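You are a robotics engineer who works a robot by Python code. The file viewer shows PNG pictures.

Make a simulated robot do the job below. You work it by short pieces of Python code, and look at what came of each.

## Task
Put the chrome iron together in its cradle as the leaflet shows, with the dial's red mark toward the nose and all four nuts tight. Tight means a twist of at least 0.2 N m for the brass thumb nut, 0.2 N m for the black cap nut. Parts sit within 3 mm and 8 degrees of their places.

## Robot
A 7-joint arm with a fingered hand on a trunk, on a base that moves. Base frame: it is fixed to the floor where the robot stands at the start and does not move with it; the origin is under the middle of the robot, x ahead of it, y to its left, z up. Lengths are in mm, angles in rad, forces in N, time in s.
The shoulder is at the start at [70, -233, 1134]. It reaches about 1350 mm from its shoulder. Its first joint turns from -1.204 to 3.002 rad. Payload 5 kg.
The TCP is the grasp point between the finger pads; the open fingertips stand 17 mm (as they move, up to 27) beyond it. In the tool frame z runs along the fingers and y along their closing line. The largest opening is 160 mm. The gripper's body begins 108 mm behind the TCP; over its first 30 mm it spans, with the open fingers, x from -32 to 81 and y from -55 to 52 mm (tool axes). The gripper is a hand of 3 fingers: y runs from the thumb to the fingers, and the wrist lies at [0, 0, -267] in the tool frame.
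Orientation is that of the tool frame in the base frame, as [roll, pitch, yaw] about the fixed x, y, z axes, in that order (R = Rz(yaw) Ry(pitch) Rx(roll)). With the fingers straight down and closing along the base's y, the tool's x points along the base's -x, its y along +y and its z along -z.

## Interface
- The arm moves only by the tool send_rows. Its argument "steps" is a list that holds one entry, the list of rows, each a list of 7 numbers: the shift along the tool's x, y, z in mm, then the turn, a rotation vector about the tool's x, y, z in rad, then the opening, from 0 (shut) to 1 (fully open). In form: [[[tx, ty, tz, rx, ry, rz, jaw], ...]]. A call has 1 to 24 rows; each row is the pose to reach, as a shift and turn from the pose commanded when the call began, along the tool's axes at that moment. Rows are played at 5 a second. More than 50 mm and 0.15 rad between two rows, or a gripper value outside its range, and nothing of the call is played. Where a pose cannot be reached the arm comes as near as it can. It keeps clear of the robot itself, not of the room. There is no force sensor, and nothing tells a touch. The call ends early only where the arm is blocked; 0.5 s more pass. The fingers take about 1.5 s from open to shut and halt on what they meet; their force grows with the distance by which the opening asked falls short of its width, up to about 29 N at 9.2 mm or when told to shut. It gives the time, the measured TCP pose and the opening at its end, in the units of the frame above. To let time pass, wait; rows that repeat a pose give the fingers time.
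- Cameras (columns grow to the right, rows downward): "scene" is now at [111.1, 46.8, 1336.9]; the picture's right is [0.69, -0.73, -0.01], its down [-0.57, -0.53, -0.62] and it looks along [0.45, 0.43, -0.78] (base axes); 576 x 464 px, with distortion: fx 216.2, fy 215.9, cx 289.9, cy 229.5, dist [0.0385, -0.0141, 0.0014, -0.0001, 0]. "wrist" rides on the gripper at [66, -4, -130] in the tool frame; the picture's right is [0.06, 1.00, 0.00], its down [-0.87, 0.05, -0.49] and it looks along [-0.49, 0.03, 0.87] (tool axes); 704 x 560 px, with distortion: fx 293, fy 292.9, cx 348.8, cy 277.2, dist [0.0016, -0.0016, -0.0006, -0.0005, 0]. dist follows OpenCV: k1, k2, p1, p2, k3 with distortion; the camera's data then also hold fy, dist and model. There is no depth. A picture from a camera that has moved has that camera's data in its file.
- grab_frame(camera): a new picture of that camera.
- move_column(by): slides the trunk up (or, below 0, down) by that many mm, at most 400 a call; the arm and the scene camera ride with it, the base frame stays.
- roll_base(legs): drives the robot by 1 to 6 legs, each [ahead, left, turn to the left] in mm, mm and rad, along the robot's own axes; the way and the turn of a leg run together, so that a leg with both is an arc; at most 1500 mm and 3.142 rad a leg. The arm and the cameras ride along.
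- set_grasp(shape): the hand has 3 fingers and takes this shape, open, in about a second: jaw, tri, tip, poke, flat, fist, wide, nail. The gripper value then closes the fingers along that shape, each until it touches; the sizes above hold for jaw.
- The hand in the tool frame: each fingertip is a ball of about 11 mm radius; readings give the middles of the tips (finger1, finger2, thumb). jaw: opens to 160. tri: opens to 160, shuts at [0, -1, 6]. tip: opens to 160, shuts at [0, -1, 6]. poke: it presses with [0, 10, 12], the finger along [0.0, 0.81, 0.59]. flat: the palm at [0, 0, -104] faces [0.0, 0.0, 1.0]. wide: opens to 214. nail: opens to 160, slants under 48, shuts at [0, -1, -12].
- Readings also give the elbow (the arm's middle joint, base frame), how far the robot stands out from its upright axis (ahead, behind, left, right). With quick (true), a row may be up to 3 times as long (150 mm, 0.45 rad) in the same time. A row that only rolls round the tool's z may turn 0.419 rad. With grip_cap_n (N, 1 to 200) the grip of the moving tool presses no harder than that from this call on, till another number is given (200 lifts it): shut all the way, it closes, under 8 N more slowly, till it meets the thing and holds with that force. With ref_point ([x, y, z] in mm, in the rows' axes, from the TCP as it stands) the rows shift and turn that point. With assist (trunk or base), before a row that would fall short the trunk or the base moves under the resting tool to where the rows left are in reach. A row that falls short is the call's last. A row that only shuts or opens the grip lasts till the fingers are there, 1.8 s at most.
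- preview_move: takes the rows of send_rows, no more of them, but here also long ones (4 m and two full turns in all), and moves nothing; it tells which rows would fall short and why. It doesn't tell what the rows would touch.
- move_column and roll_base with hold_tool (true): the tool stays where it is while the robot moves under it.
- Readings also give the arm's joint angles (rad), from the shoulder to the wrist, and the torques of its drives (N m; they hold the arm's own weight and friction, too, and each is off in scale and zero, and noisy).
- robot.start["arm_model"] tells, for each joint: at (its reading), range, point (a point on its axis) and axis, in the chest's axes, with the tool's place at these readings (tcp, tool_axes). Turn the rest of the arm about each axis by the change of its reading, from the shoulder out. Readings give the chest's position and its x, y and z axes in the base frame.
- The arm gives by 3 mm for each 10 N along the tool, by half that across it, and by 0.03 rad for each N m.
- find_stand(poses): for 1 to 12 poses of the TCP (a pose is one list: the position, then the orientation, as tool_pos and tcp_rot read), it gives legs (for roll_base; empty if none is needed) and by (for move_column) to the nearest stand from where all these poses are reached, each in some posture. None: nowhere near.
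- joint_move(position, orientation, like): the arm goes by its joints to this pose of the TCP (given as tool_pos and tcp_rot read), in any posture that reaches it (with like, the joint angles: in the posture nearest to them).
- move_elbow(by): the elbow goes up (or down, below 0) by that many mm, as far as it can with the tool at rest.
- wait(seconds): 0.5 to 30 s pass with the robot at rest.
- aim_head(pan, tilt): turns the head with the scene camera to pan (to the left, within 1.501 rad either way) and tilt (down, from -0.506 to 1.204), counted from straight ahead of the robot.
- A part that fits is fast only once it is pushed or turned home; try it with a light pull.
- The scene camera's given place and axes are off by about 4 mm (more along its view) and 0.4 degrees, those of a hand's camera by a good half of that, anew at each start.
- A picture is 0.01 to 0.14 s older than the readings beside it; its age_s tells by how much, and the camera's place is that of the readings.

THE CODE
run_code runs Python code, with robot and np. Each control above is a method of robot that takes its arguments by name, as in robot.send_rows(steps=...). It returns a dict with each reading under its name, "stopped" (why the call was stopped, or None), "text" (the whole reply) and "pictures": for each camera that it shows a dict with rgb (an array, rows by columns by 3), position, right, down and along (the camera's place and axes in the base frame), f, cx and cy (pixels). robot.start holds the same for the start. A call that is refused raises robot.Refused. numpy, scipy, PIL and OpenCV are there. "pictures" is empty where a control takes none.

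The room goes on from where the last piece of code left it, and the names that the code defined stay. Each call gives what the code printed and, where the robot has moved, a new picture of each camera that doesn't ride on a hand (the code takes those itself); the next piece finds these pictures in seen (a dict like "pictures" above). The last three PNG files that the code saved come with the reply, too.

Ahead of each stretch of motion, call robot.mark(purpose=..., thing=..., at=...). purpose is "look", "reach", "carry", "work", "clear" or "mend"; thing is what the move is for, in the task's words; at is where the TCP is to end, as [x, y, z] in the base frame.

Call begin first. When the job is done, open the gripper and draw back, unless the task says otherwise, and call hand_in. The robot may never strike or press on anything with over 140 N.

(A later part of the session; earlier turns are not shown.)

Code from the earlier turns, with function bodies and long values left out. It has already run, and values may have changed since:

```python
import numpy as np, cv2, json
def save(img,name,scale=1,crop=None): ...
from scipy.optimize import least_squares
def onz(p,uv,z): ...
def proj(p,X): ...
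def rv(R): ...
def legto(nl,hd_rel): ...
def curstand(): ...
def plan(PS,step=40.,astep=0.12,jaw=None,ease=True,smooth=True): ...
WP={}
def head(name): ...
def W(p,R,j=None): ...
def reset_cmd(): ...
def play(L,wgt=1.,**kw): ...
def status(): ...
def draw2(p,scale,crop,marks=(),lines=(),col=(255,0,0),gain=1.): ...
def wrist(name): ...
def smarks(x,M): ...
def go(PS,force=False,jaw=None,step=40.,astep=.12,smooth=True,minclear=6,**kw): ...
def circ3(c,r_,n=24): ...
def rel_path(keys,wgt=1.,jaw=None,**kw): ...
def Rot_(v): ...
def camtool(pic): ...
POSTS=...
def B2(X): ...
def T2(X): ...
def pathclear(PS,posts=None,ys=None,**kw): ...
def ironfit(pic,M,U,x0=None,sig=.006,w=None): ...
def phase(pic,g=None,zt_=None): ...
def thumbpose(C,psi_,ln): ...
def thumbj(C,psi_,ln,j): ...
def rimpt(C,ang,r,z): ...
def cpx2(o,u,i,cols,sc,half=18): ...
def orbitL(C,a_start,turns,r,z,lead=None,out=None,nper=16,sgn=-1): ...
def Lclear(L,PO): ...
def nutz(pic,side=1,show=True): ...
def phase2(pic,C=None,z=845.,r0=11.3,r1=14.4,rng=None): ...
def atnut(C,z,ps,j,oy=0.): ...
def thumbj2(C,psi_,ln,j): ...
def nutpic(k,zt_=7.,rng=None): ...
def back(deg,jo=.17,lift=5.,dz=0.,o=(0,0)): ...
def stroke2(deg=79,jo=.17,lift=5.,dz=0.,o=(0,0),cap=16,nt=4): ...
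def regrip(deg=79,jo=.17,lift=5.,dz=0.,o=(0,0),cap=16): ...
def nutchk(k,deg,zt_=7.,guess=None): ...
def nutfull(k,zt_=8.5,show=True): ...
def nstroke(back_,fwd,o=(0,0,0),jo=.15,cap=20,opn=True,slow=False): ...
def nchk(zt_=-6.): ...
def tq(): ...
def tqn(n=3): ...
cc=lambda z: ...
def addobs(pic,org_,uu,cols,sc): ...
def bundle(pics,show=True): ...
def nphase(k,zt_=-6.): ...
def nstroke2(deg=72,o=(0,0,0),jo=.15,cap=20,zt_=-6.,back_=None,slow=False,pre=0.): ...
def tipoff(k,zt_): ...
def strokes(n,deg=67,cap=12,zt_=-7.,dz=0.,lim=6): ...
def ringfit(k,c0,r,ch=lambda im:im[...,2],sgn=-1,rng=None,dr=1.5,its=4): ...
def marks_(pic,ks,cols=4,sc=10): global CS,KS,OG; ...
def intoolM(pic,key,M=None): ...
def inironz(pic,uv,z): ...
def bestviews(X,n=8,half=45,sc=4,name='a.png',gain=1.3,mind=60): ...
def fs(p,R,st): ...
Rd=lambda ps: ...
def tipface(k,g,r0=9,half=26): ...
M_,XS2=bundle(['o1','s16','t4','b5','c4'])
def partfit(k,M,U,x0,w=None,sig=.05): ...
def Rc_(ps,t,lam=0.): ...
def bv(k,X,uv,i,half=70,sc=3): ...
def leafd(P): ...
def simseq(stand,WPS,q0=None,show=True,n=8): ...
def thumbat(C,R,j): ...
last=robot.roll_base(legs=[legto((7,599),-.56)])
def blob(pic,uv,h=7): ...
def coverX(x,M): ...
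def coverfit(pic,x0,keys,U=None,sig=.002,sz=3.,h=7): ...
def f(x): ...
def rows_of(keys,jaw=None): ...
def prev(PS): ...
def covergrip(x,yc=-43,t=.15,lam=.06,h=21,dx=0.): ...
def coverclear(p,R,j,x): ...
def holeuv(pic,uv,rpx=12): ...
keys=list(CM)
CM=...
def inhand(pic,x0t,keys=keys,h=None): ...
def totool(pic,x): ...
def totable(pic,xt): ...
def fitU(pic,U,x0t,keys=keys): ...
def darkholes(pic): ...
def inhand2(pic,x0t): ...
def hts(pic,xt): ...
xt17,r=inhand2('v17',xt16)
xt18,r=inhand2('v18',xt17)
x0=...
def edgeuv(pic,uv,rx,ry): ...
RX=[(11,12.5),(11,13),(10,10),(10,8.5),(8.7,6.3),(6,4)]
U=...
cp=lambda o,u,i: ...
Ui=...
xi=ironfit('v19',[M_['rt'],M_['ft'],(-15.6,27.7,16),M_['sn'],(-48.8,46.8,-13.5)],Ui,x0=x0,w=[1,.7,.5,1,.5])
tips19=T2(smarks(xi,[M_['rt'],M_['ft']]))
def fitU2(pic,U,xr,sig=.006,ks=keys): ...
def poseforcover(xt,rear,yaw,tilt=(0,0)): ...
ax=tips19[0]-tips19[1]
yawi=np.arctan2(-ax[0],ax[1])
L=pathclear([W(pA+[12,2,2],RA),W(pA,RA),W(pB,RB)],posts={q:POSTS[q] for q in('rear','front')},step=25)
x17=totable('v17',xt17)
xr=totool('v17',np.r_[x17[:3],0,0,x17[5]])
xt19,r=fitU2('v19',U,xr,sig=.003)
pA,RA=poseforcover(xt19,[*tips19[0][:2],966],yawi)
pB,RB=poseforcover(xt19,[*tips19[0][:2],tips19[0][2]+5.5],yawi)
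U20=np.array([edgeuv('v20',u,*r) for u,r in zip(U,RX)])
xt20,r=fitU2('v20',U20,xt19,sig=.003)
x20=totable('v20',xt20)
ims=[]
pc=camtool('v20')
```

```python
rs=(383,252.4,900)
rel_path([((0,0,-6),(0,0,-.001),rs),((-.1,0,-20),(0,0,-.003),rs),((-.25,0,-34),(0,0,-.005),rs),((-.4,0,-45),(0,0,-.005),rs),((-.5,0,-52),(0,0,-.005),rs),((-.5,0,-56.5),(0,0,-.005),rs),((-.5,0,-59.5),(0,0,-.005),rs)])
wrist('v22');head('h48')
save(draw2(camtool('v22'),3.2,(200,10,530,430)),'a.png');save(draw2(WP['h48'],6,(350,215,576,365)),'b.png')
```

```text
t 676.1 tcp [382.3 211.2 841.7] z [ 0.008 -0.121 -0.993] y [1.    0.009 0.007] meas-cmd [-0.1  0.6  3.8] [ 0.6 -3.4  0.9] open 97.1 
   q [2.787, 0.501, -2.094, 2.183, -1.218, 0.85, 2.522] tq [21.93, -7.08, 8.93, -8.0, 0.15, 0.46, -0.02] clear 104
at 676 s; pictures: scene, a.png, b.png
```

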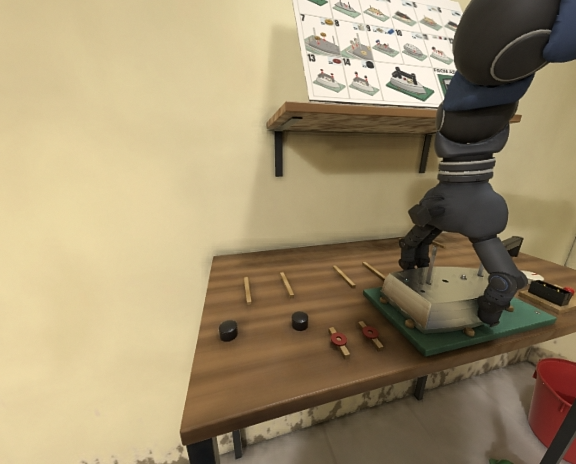

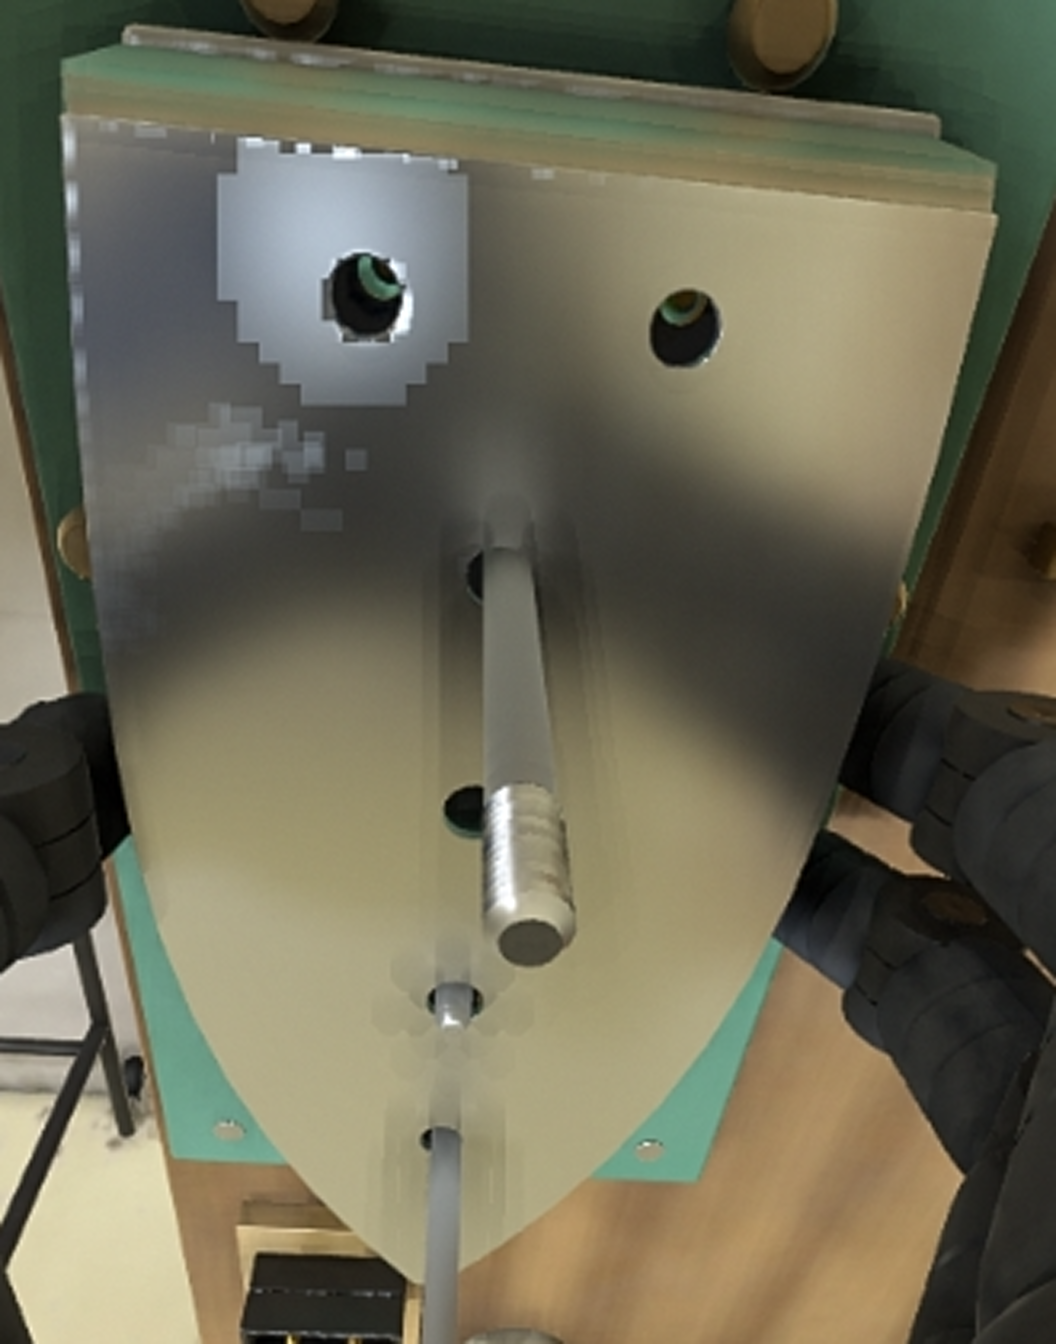

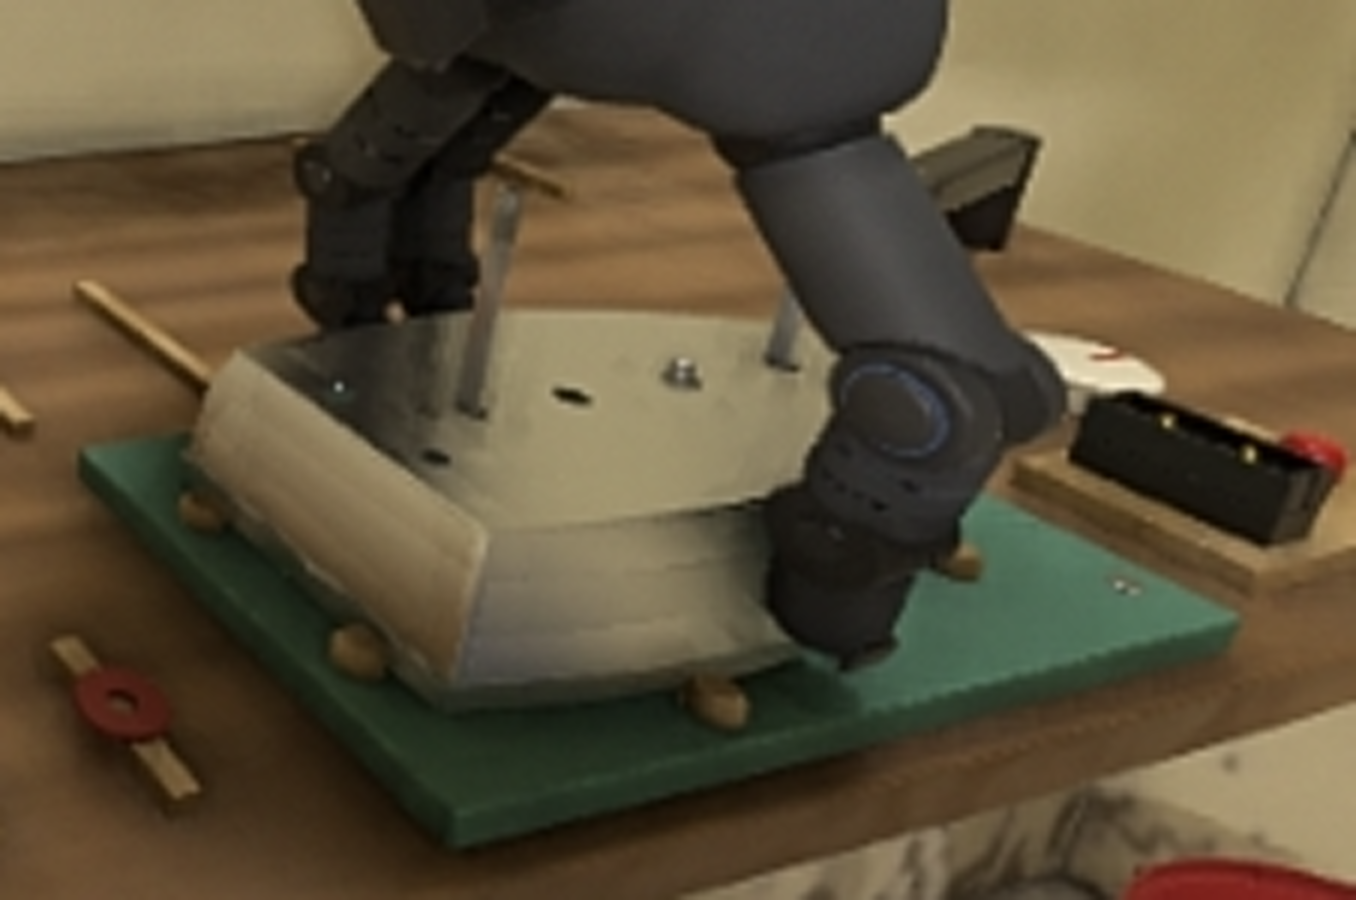

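```python
c3=lambda u,v:np.array([200+(u+.5)/3.2-.5,10+(v+.5)/3.2-.5])
pc=camtool('v22')
U22=np.array([edgeuv('v22',c3(686,328),11,12.5),edgeuv('v22',c3(367,296),11,13),edgeuv('v22',c3(456,1001),8.7,6.3)])
xt22,r=fitU2('v22',U22,xt20,sig=.003,ks=['pf','pn','dial']);x22=totable('v22',xt22);print(x22.round(3),r,(xt22-xt20).round(2))
print('cam',T2(pc['position']).round(1))
for z in (918,920,922,924): print(z,T2(onz(pc,c3(529,941),z)).round(2))
for z in (816,818,820,822): print(z,T2(onz(pc,c3(124,27),z)).round(1),T2(onz(pc,c3(940,118),z)).round(1), '| cover rim',T2(onz(pc,c3(127,45),z)).round(1),T2(onz(pc,c3(937,138),z)).round(1))
print('stud at cover top',T2(onz(pc,c3(511,574),x22[2])).round(2))
ph=WP['h48'];save(draw2(ph,16,(395,300,495,345),gain=1.6),'b.png')
save(np.vstack([draw2(pc,10,(210,5,330,55),gain=1.4),draw2(pc,10,(400,25,520,85),gain=1.4)]),'a.png')
```

```text
[382.326 253.589 858.891   0.006  -0.     -0.01 ] [ 0.  -0.1  0.   0.1 -0.1  0. ] [-0.37 -0.13 -0.6  -0.    0.    0.  ]
cam [377.1 292.1 964.9]
918 [383.62 250.53 918.  ]
920 [383.35 252.31 920.  ]
922 [383.07 254.08 922.  ]
924 [382.79 255.85 924.  ]
816 [334.  301.5 816. ] [434.2 300.4 816. ] | cover rim [334.1 299.8 816. ] [434.6 298.5 816. ]
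818 [334.5 301.3 818. ] [433.4 300.3 818. ] | cover rim [334.7 299.7 818. ] [433.8 298.4 818. ]
820 [335.1 301.2 820. ] [432.7 300.2 820. ] | cover rim [335.2 299.6 820. ] [433.  298.3 820. ]
822 [335.7 301.1 822. ] [431.9 300.1 822. ] | cover rim [335.8 299.5 822. ] [432.2 298.2 822. ]
stud at cover top [383.7  254.15 858.89]
at 676 s; pictures: b.png, a.png
```

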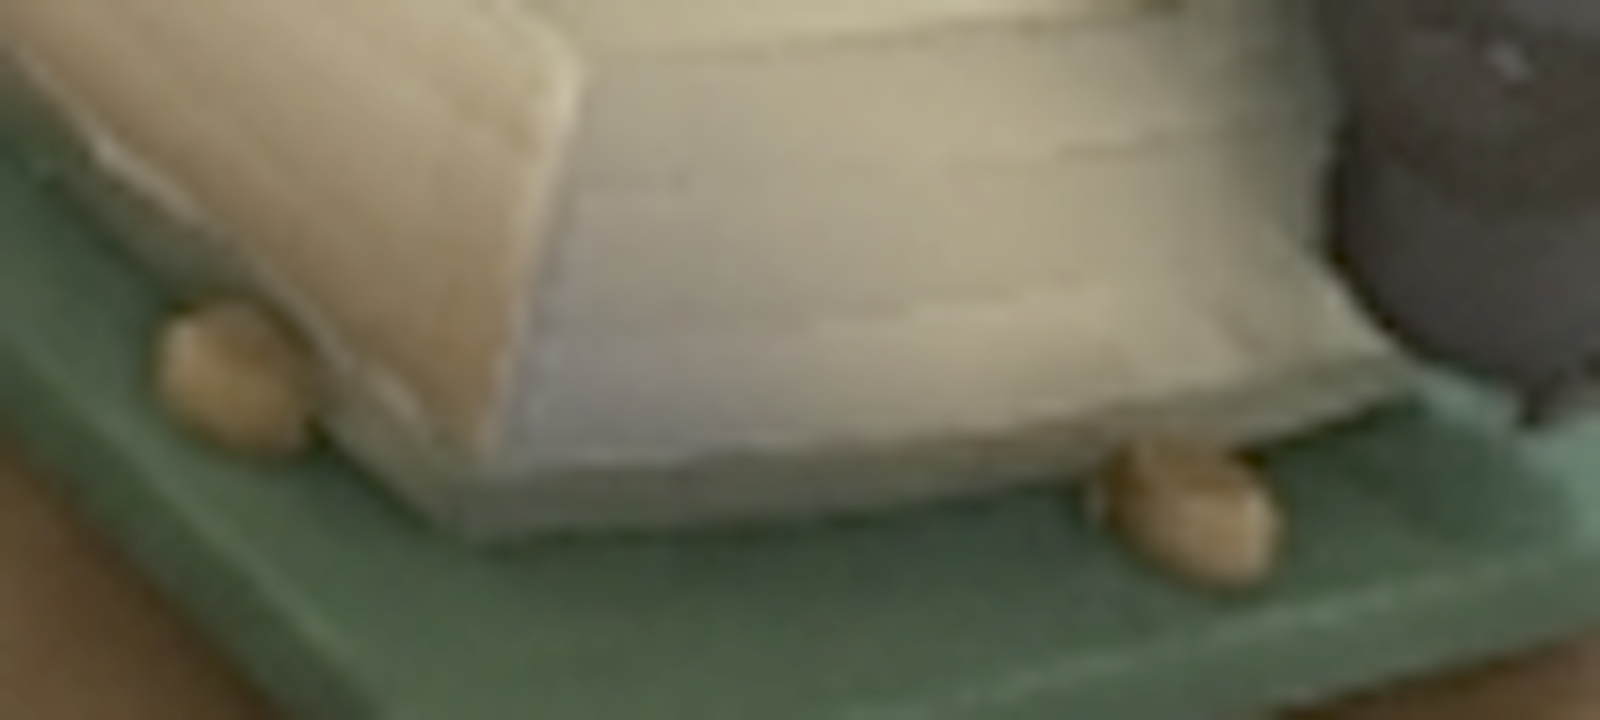

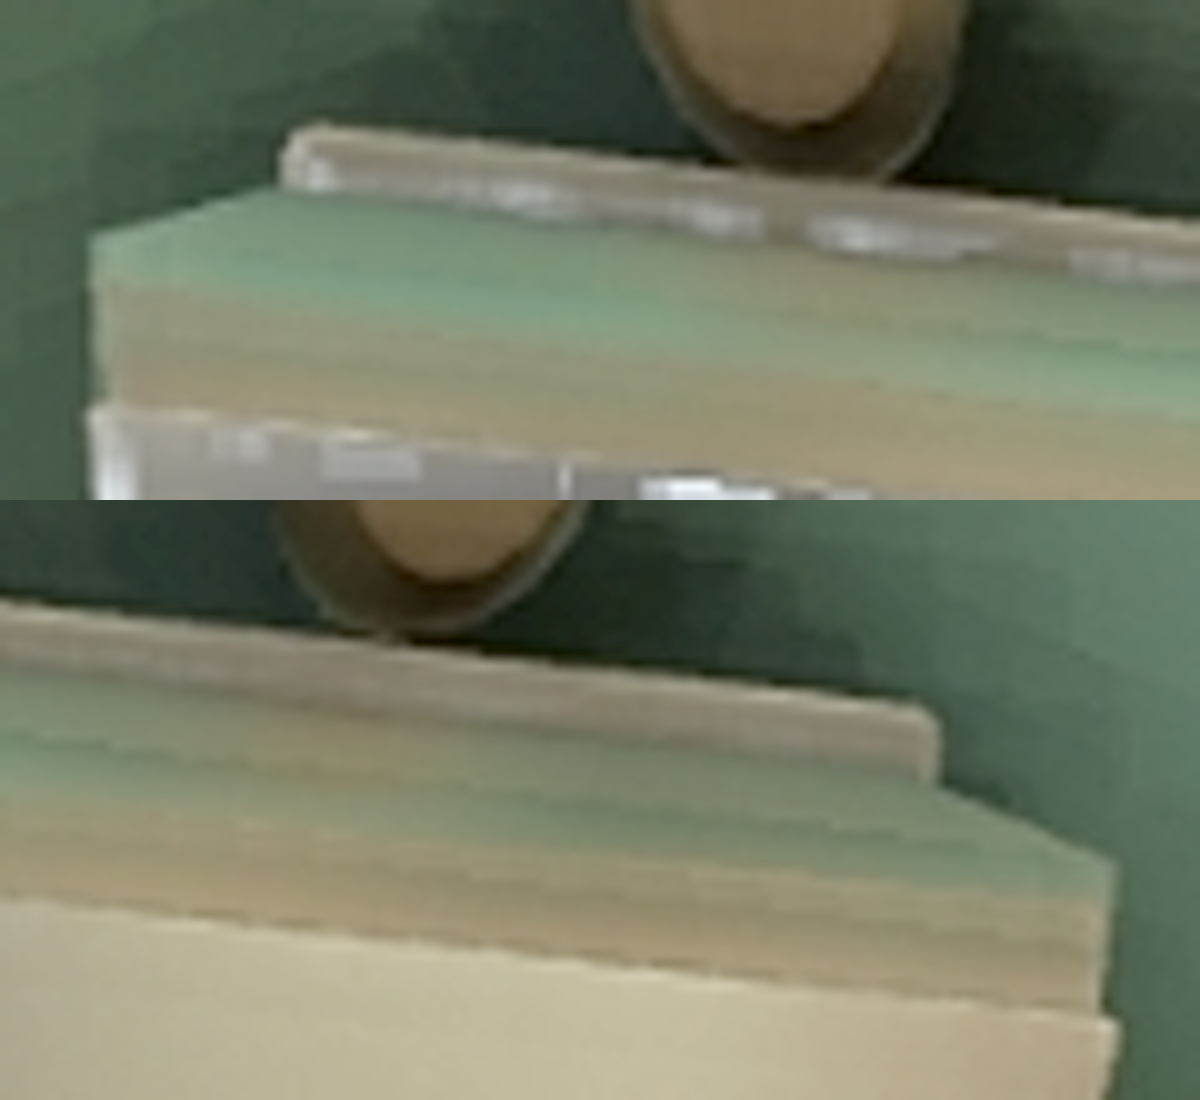

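```python
print(T2(WP['h46']['position']),T2(WP['h47']['position']),T2(WP['h48']['position']))
A=draw2(WP['h47'],14,(378,285,488,345),gain=1.6);B_=draw2(WP['h48'],14,(378,285,488,345),gain=1.6)
for im in (A,B_):
    for y in range(0,im.shape[0],70): cv2.line(im,(0,y),(25,y),(255,0,0),1)
    for x in (660,900,1100):
        for y in range(490,800,28): cv2.line(im,(x,y),(x+8,y),(255,0,0),1)
save(np.vstack([A[280:],B_[280:]]),'a.png')
```

```text
[ 145.105  545.864 1046.3  ] [ 144.226  543.845 1046.5  ] [ 143.853  543.988 1046.5  ]
at 676 s; pictures: a.png
```

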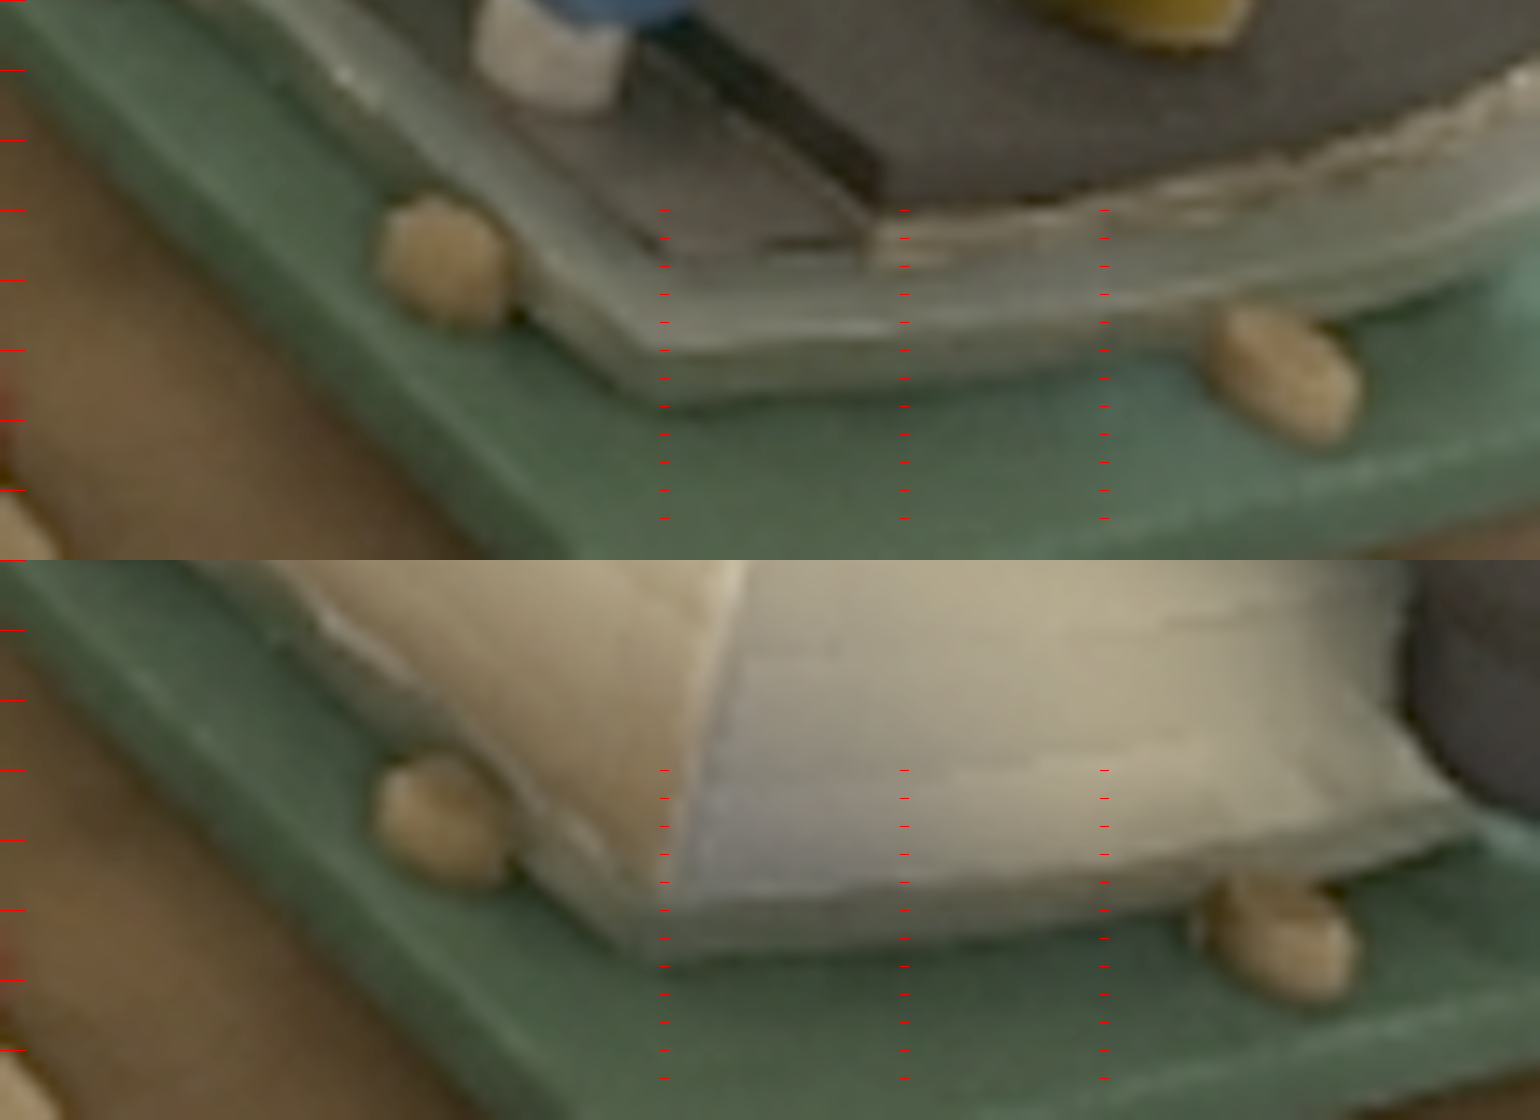

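```python
robot.mark(purpose='clear',thing='chrome cover',at=B2([383,205,952]).tolist())
rel_path([((.5,.2,2),),((1.,.3,3),),((1.,.3,3.2),None,None,.66),((1.,.3,3.5),None,None,.72)],grip_cap_n=20)
wrist('v23');print(last['fingertips'])
save(draw2(camtool('v23'),2.6,(170,0,560,440)),'a.png')
TP=[((414,-53,815),Rd(0)),((414,-53,900),Rd(0)),((355,-35,825),Rd(0)),((355,12,825),Rd(0)),((355,12,900),Rd(0)),((511,-121,845),Rot_([0,0,.28])@Rc_(0,-.1,.15)),((450,-50,950),Rc_(0,-.1,.15)),
 ((383,184,870),Rd(0)),((383,184,950),Rd(0)),((383,281,870),Rd(0)),((383,281,950),Rd(0)),((383,201,985),Rc_(0,-.1,.15)),((383,148,960),Rd(0)),((383,254,960),Rd(0))]
TP2=TP[-2:]+[((383,148,915),Rd(0)),((358,370,810),Rd(90)),((358,419,810),Rd(90)),((409,460,803),Rd(45)),((415,567,803),Rd(45)),((415,567,900),Rd(45))]
res=[]
for l_ in (300,360,420,480,540,600):
    for hd in (-1.1,-.9,-.7,-.56):
        for z in (790,850,910):
            st=(10,l_,hd,z);res.append((st,min(fs(p,R,st) for p,R in TP),min(fs(p,R,st) for p,R in TP2)))
for key in (lambda r:-r[1],lambda r:-r[2],lambda r:-min(r[1:])): print([(r[0][1:],round(r[1],2),round(r[2],2)) for r in sorted(res,key=key)[:6]])
```

```text
t 682.7 tcp [382.5 212.7 841.2] z [ 0.006 -0.122 -0.993] y [1.    0.01  0.005] meas-cmd [-0.8  1.6 -0.2] [-0.4 -1.4  1.9] open 111.1 
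   q [2.784, 0.497, -2.094, 2.182, -1.22, 0.852, 2.522] tq [27.43, -5.66, 11.63, -12.94, -0.21, -0.26, -0.04] clear 102 
[[15.4, 67.5, 5.9], [-15.1, 67.0, 5.9], [-0.1, -69.2, 5.0]]
[((480, -1.1, 910), np.float64(0.37), np.float64(-0.28)), ((540, -1.1, 910), np.float64(0.37), np.float64(0.05)), ((600, -1.1, 910), np.float64(0.36), np.float64(0.13)), ((420, -0.9, 910), np.float64(0.34), np.float64(-0.2)), ((480, -0.9, 910), np.float64(0.34), np.float64(0.07)), ((540, -0.9, 910), np.float64(0.34), np.float64(0.15))]
[((600, -0.9, 850), np.float64(0.25), np.float64(0.26)), ((600, -1.1, 790), np.float64(0.2), np.float64(0.23)), ((480, -0.7, 850), np.float64(0.23), np.float64(0.23)), ((600, -0.9, 910), np.float64(0.28), np.float64(0.23)), ((540, -0.9, 850), np.float64(0.26), np.float64(0.21)), ((600, -0.7, 850), np.float64(0.16), np.float64(0.2))]
[((600, -0.9, 850), np.float64(0.25), np.float64(0.26)), ((480, -0.7, 850), np.float64(0.23), np.float64(0.23)), ((600, -0.9, 910), np.float64(0.28), np.float64(0.23)), ((540, -0.9, 850), np.float64(0.26), np.float64(0.21)), ((600, -1.1, 790), np.float64(0.2), np.float64(0.23)), ((540, -0.7, 850), np.float64(0.19), np.float64(0.19))]
at 683 s; pictures: scene, a.png
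```

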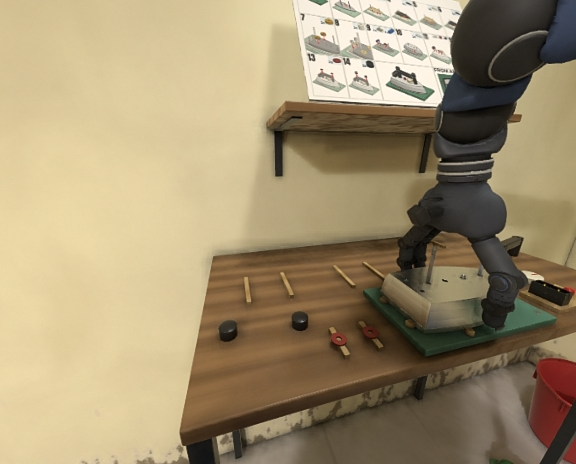

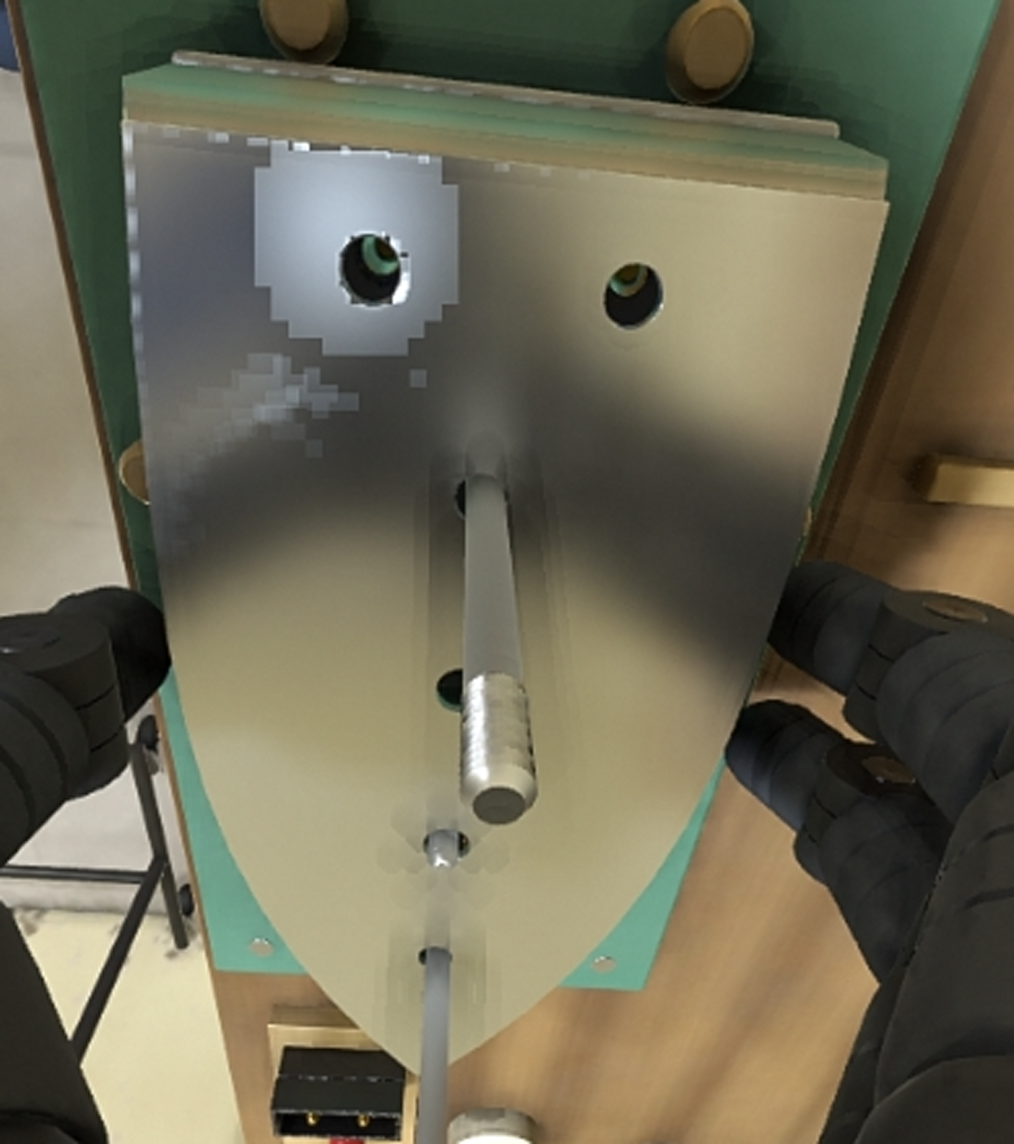

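```python
bestviews(np.array([365,-20,820]),n=8,half=50,sc=4,name='a.png')
save(draw2(WP['leaf'],9,(408,175,560,285)),'b.png')
save(draw2(WP['leaf'],6,(255,275,505,378)),'c.png')
st=(10,590,-.88,900)
print([round(fs(p,R,st),2) for p,R in TP+TP2])
```

```text
[('c4', 312), ('n25', 313), ('n26', 314), ('n23', 314), ('n20', 314), ('n22', 316), ('n15', 316), ('n18', 317)]
[np.float64(0.33), np.float64(0.29), np.float64(0.29), np.float64(0.33), np.float64(0.33), np.float64(0.33), np.float64(0.35), np.float64(0.43), np.float64(0.33), np.float64(0.37), np.float64(0.33), np.float64(0.39), np.float64(0.31), np.float64(0.33), np.float64(0.31), np.float64(0.33), np.float64(0.38), np.float64(0.24), np.float64(0.24), np.float64(0.35), np.float64(0.23), np.float64(0.31)]
at 683 s; pictures: a.png, b.png, c.png
```

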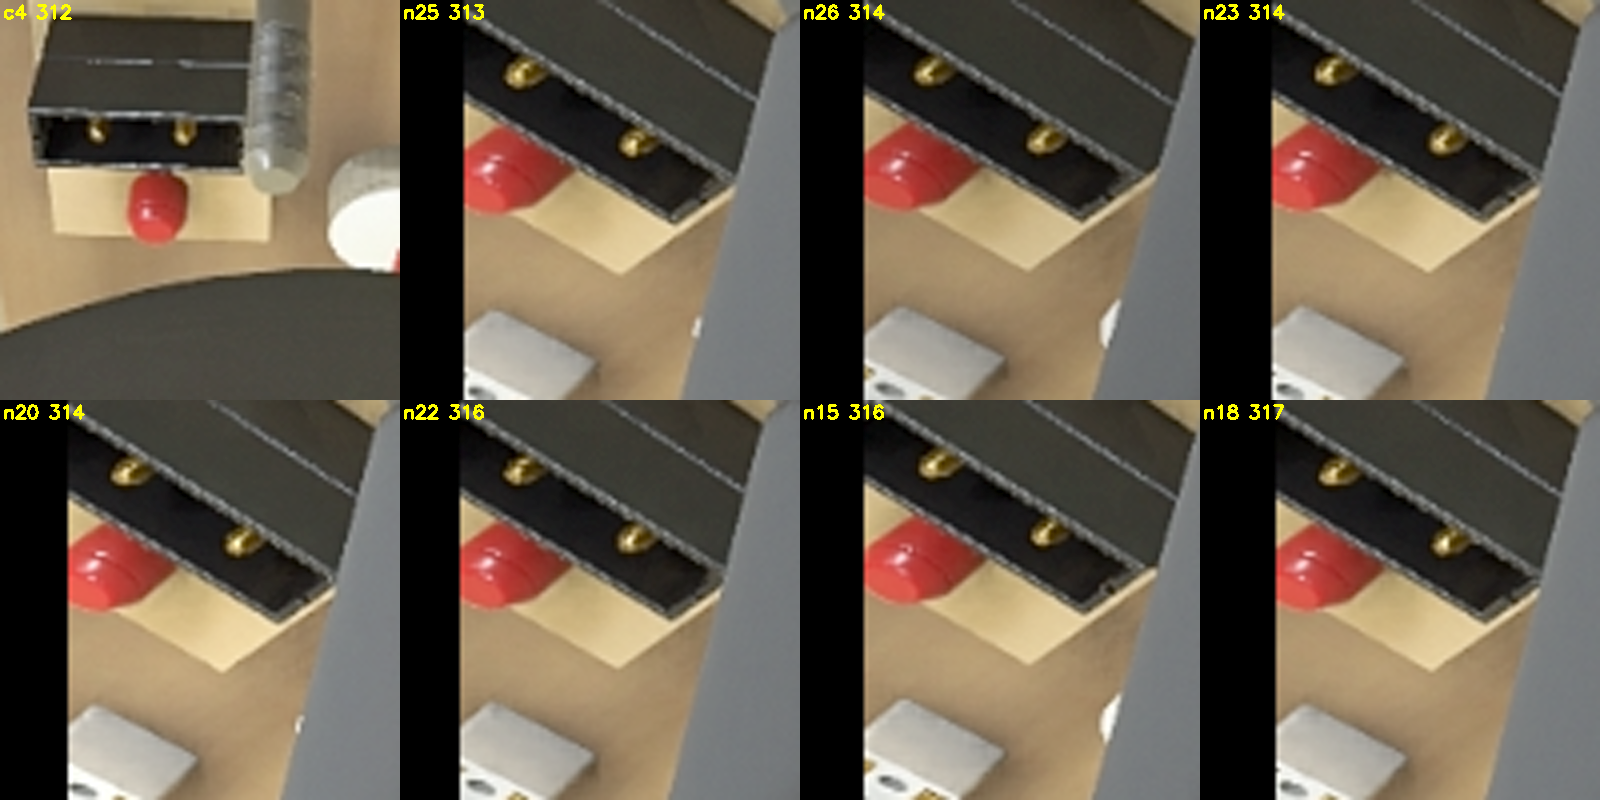

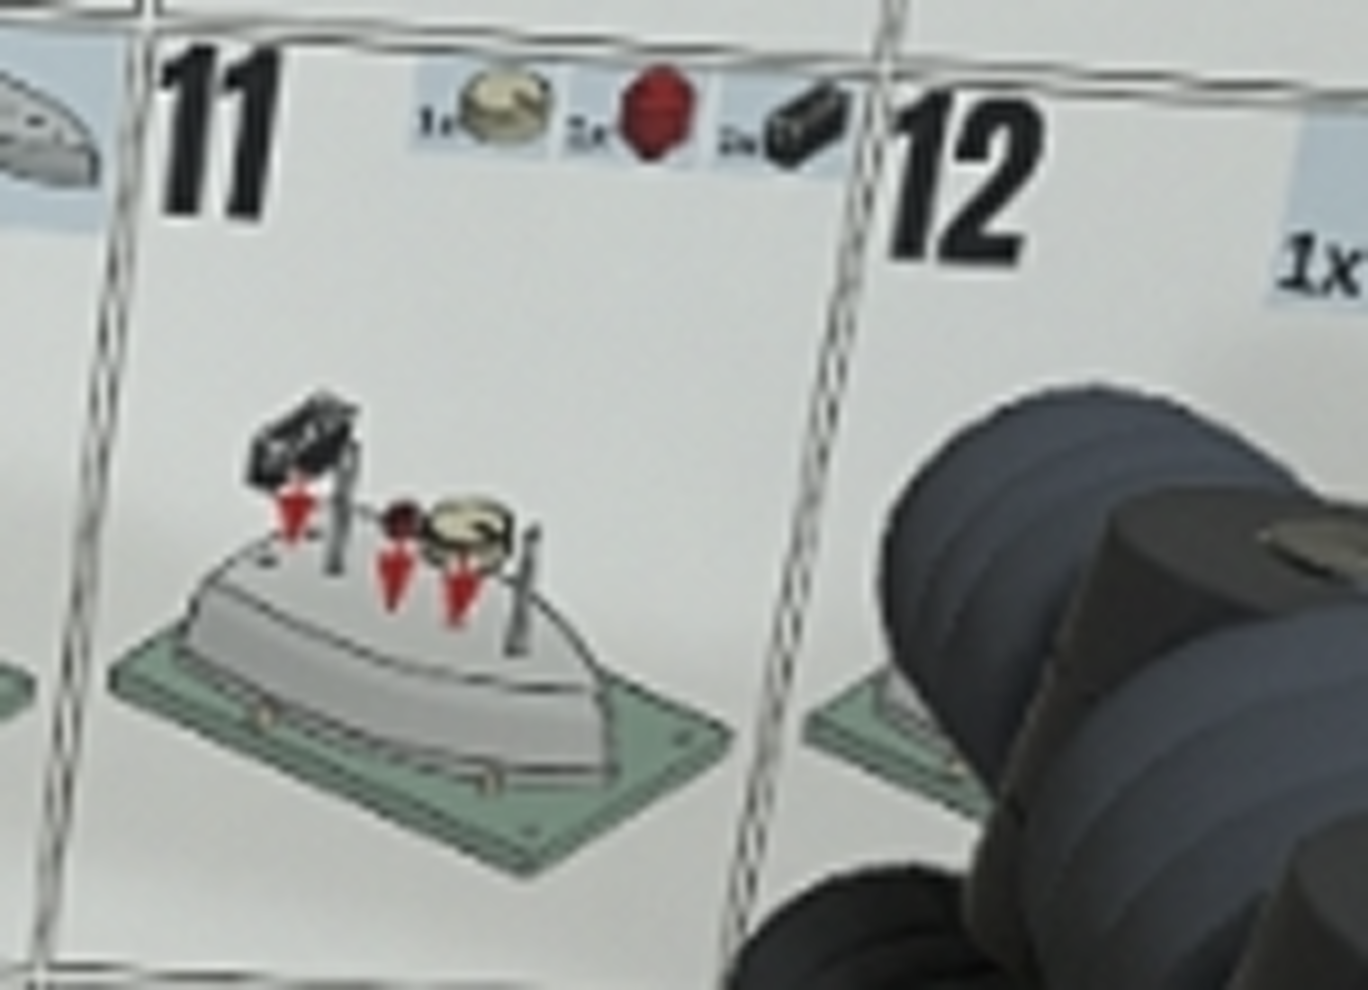

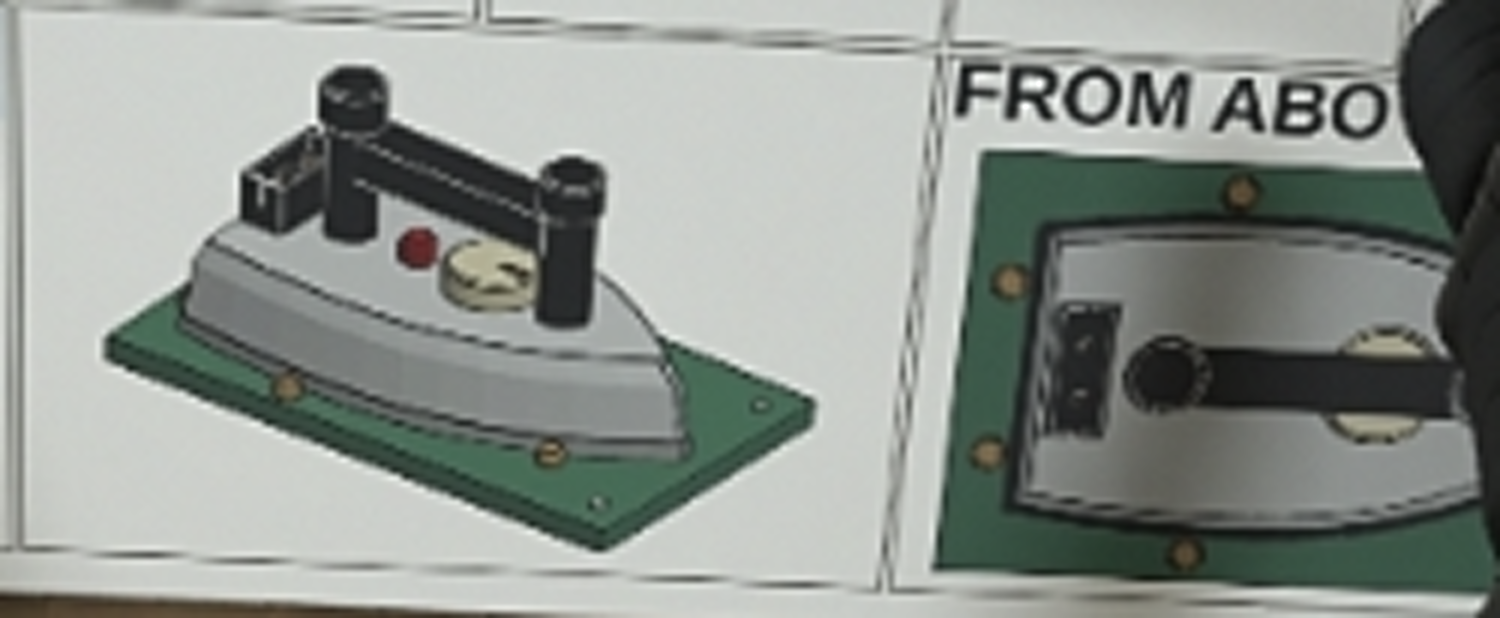

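```python
last=robot.move_column(by=112);print(last['stopped']);reset_cmd();status()
wrist('v24')
robot.mark(purpose='reach',thing='red lamp',at=B2([355,-35,826]).tolist())
last=robot.roll_base(legs=[legto((11,575),-.86)]);print(last['stopped']);reset_cmd();status();print(curstand())
wrist('v25');head('h49')
save(draw2(camtool('v24'),1.6,(0,0,704,560)),'a.png');save(draw2(camtool('v25'),1.6,(0,0,704,560)),'b.png')
```

```text
None
t 684.6 tcp [383.9 210.7 952.8] z [ 0.006 -0.12  -0.993] y [1.    0.01  0.005] meas-cmd [0. 0. 0.] [0. 0. 0.] open 111.1 
   q [2.791, 0.494, -2.101, 2.182, -1.213, 0.853, 2.522] tq [27.35, -5.15, 11.73, -12.81, -0.35, -0.13, -0.22] clear 87 
None
t 686.1 tcp [258.   95.6 954.3] z [-0.03  -0.118 -0.993] y [ 0.96  -0.279  0.005] meas-cmd [0. 0. 0.] [0. 0. 0.] open 111.1 
   q [2.791, 0.494, -2.1, 2.18, -1.213, 0.855, 2.522] tq [27.4, -5.58, 10.2, -12.51, -0.47, -0.31, -0.11] clear 206 
(np.float64(10.003049692566947), np.float64(570.5126457817111), np.float64(-0.8519044304783308), np.float64(901.0))
at 686 s; pictures: scene, a.png, b.png
```

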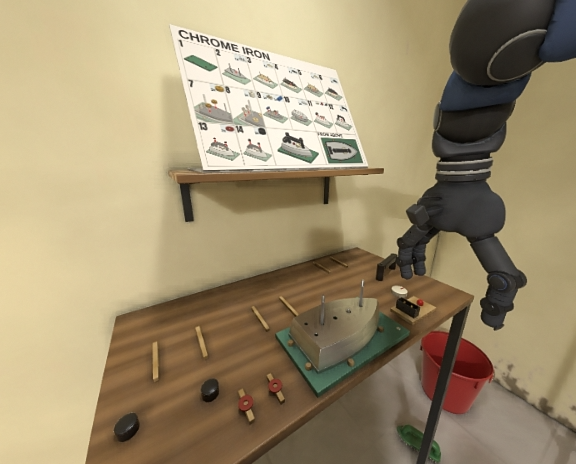

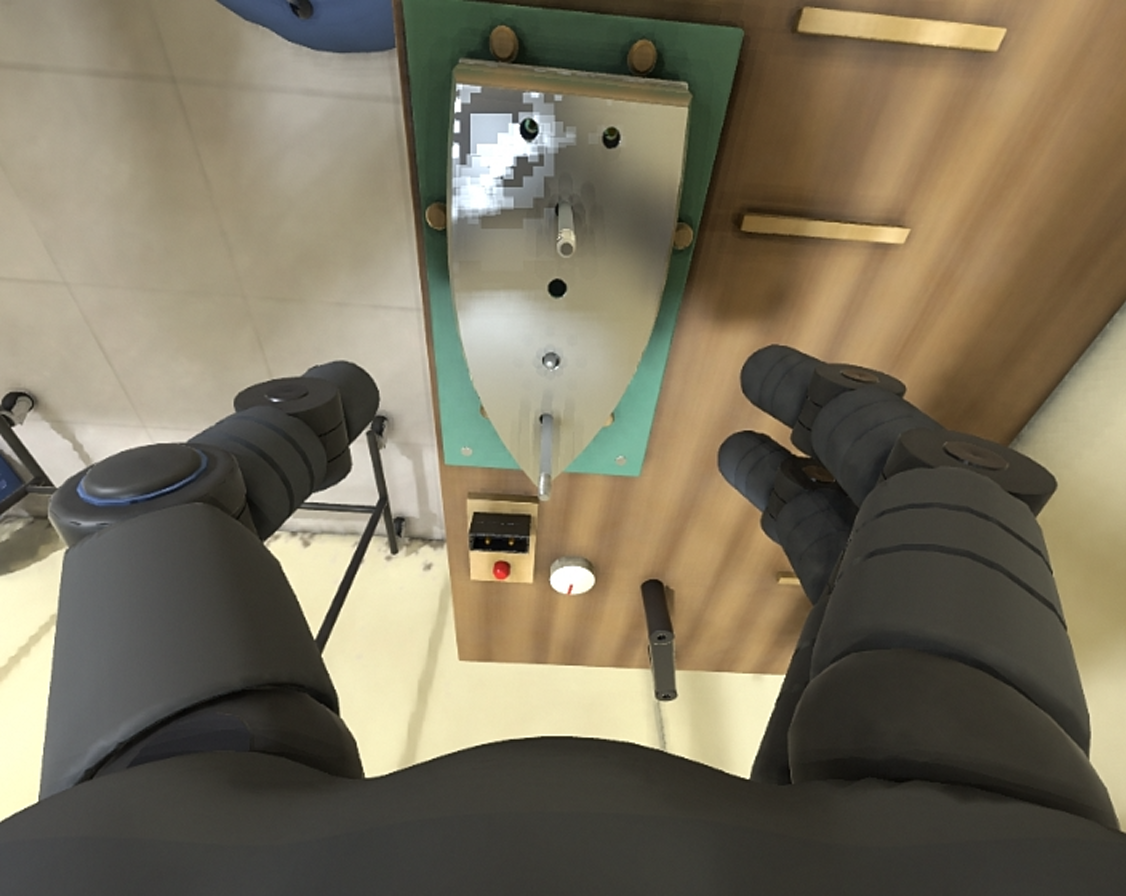

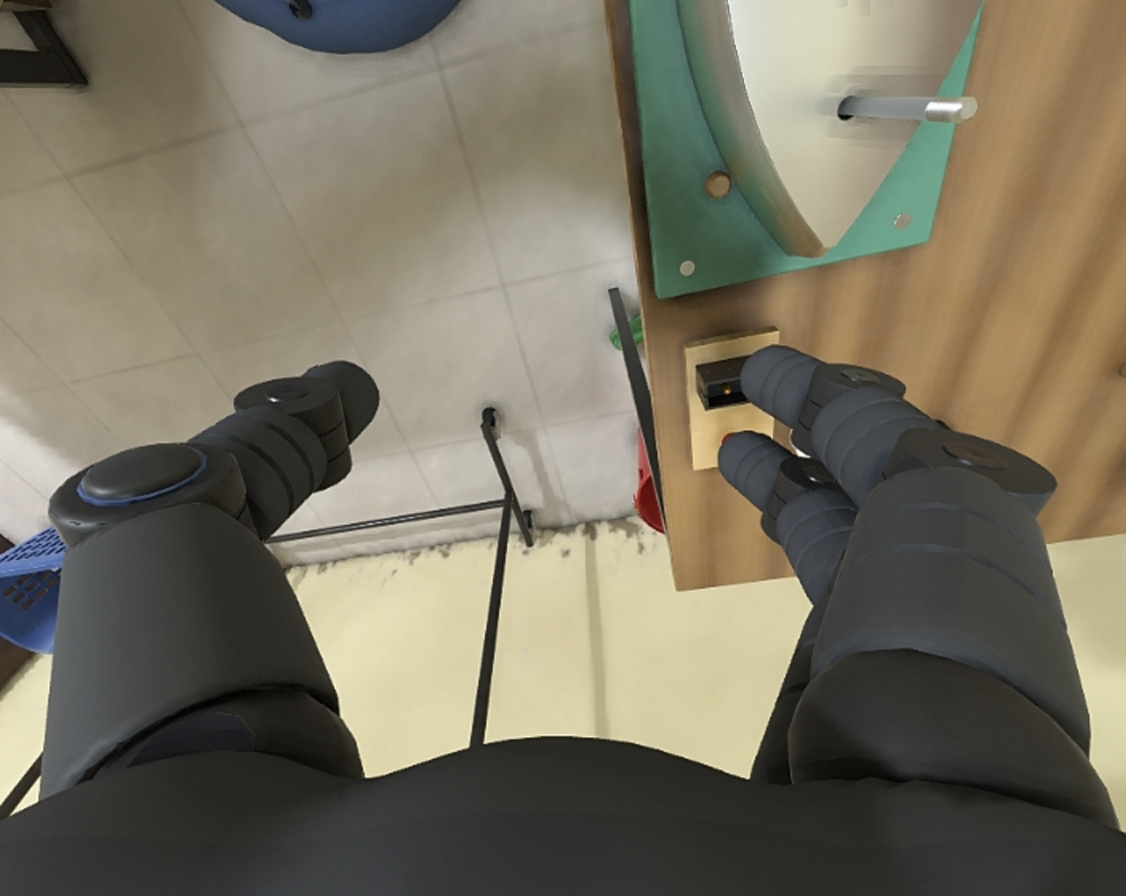

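```python
S=[W((335,-12,895),Rc_(-3,.03,0),.36),W((354,-34,862),Rd(0),.28)]
pathclear(S,posts={q:POSTS[q] for q in('rear','front')})
go(S,grip_cap_n=200);wrist('v26')
save(draw2(camtool('v26'),2.6,(150,0,600,400)),'a.png')
```

```text
{}
rows 6 err 0.0 clear min 128 end 128 q end [ 2.55  0.46 -2.28  1.93 -1.1   0.73  2.05] | every row is in reach
rows 6 err 0.0 clear min 128 end 128 q end [ 2.55  0.46 -2.28  1.93 -1.1   0.73  2.05] | every row is in reach
t 688.3 tcp [353.4 -34.6 860.6] z [-0.004 -0.003 -1.   ] y [ 1.     0.001 -0.004] meas-cmd [-0.1 -0.3 -0.6] [-2.4  0.6  1.4] open 43.9 
   q [2.522, 0.476, -2.224, 1.925, -1.164, 0.712, 2.037] tq [41.19, -6.6, 14.75, -10.5, 0.01, -0.11, 0.01] clear 128
at 688 s; pictures: scene, a.png
```

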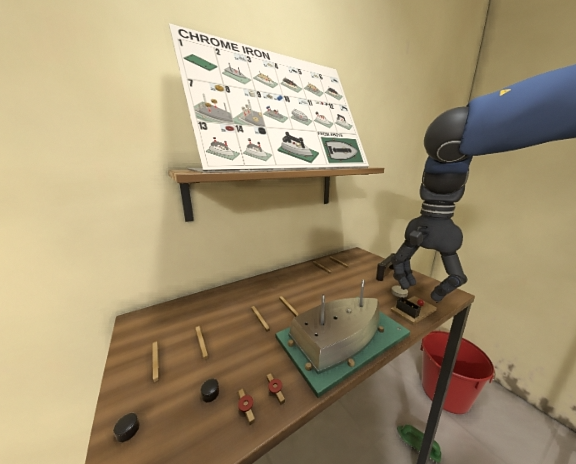

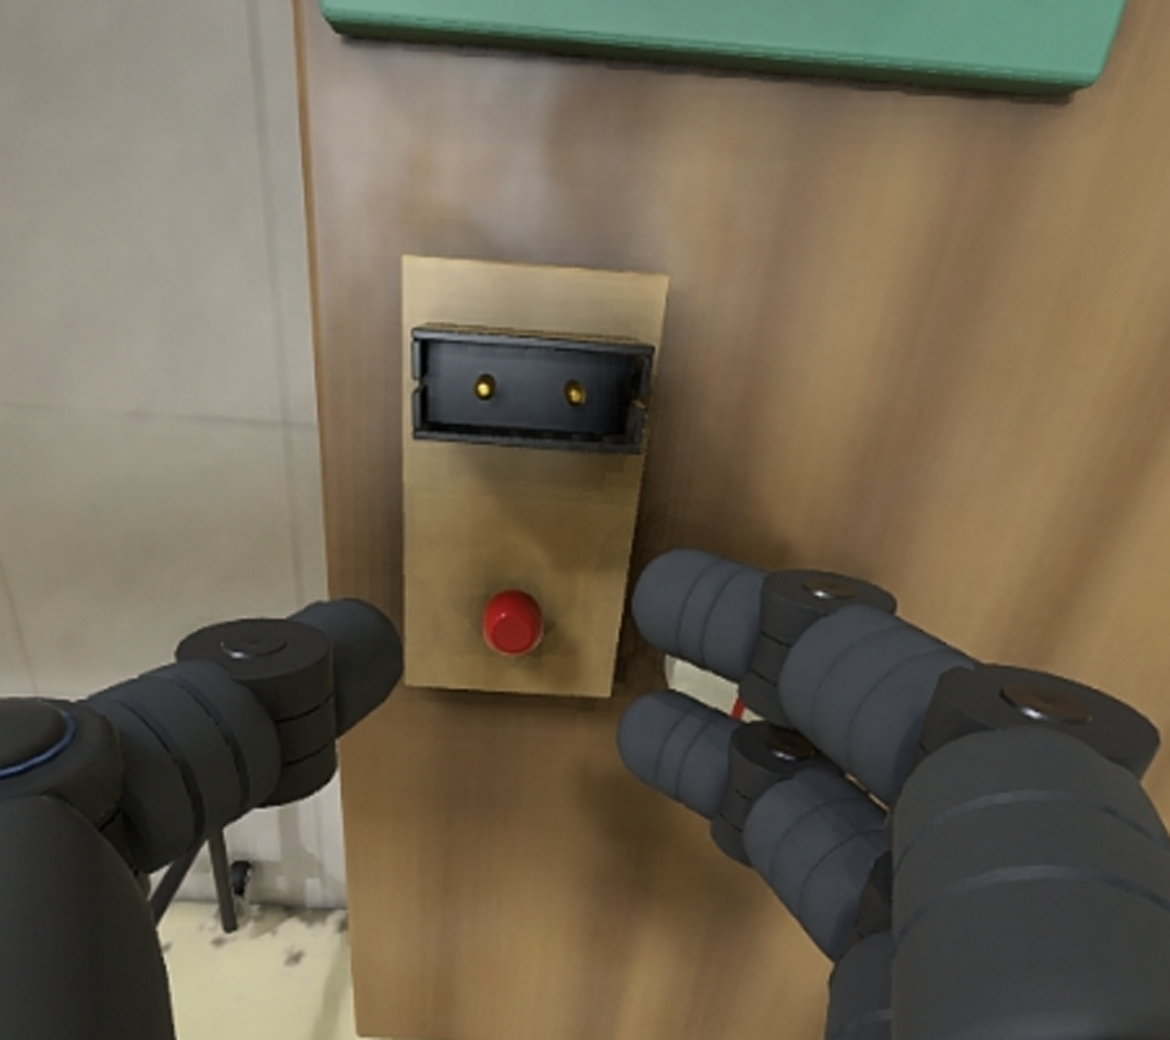

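```python
save(np.hstack([draw2(camtool('v26'),16,(326,218,368,262),gain=1.2),draw2(camtool('v24'),11,(285,300,349,364),gain=1.3)]),'a.png')
save(draw2(camtool('v26'),10,(298,90,415,185),gain=1.7),'b.png')
p=camtool('n25');u=proj(p,B2([355,-20,820]));print(u)
save(draw2(p,8,(0,int(u[1])-70,150,int(u[1])+45),gain=1.4),'c.png');print(int(u[1])-70)
```

```text
[ 23.768 360.818]
290
at 688 s; pictures: a.png, b.png, c.png
```

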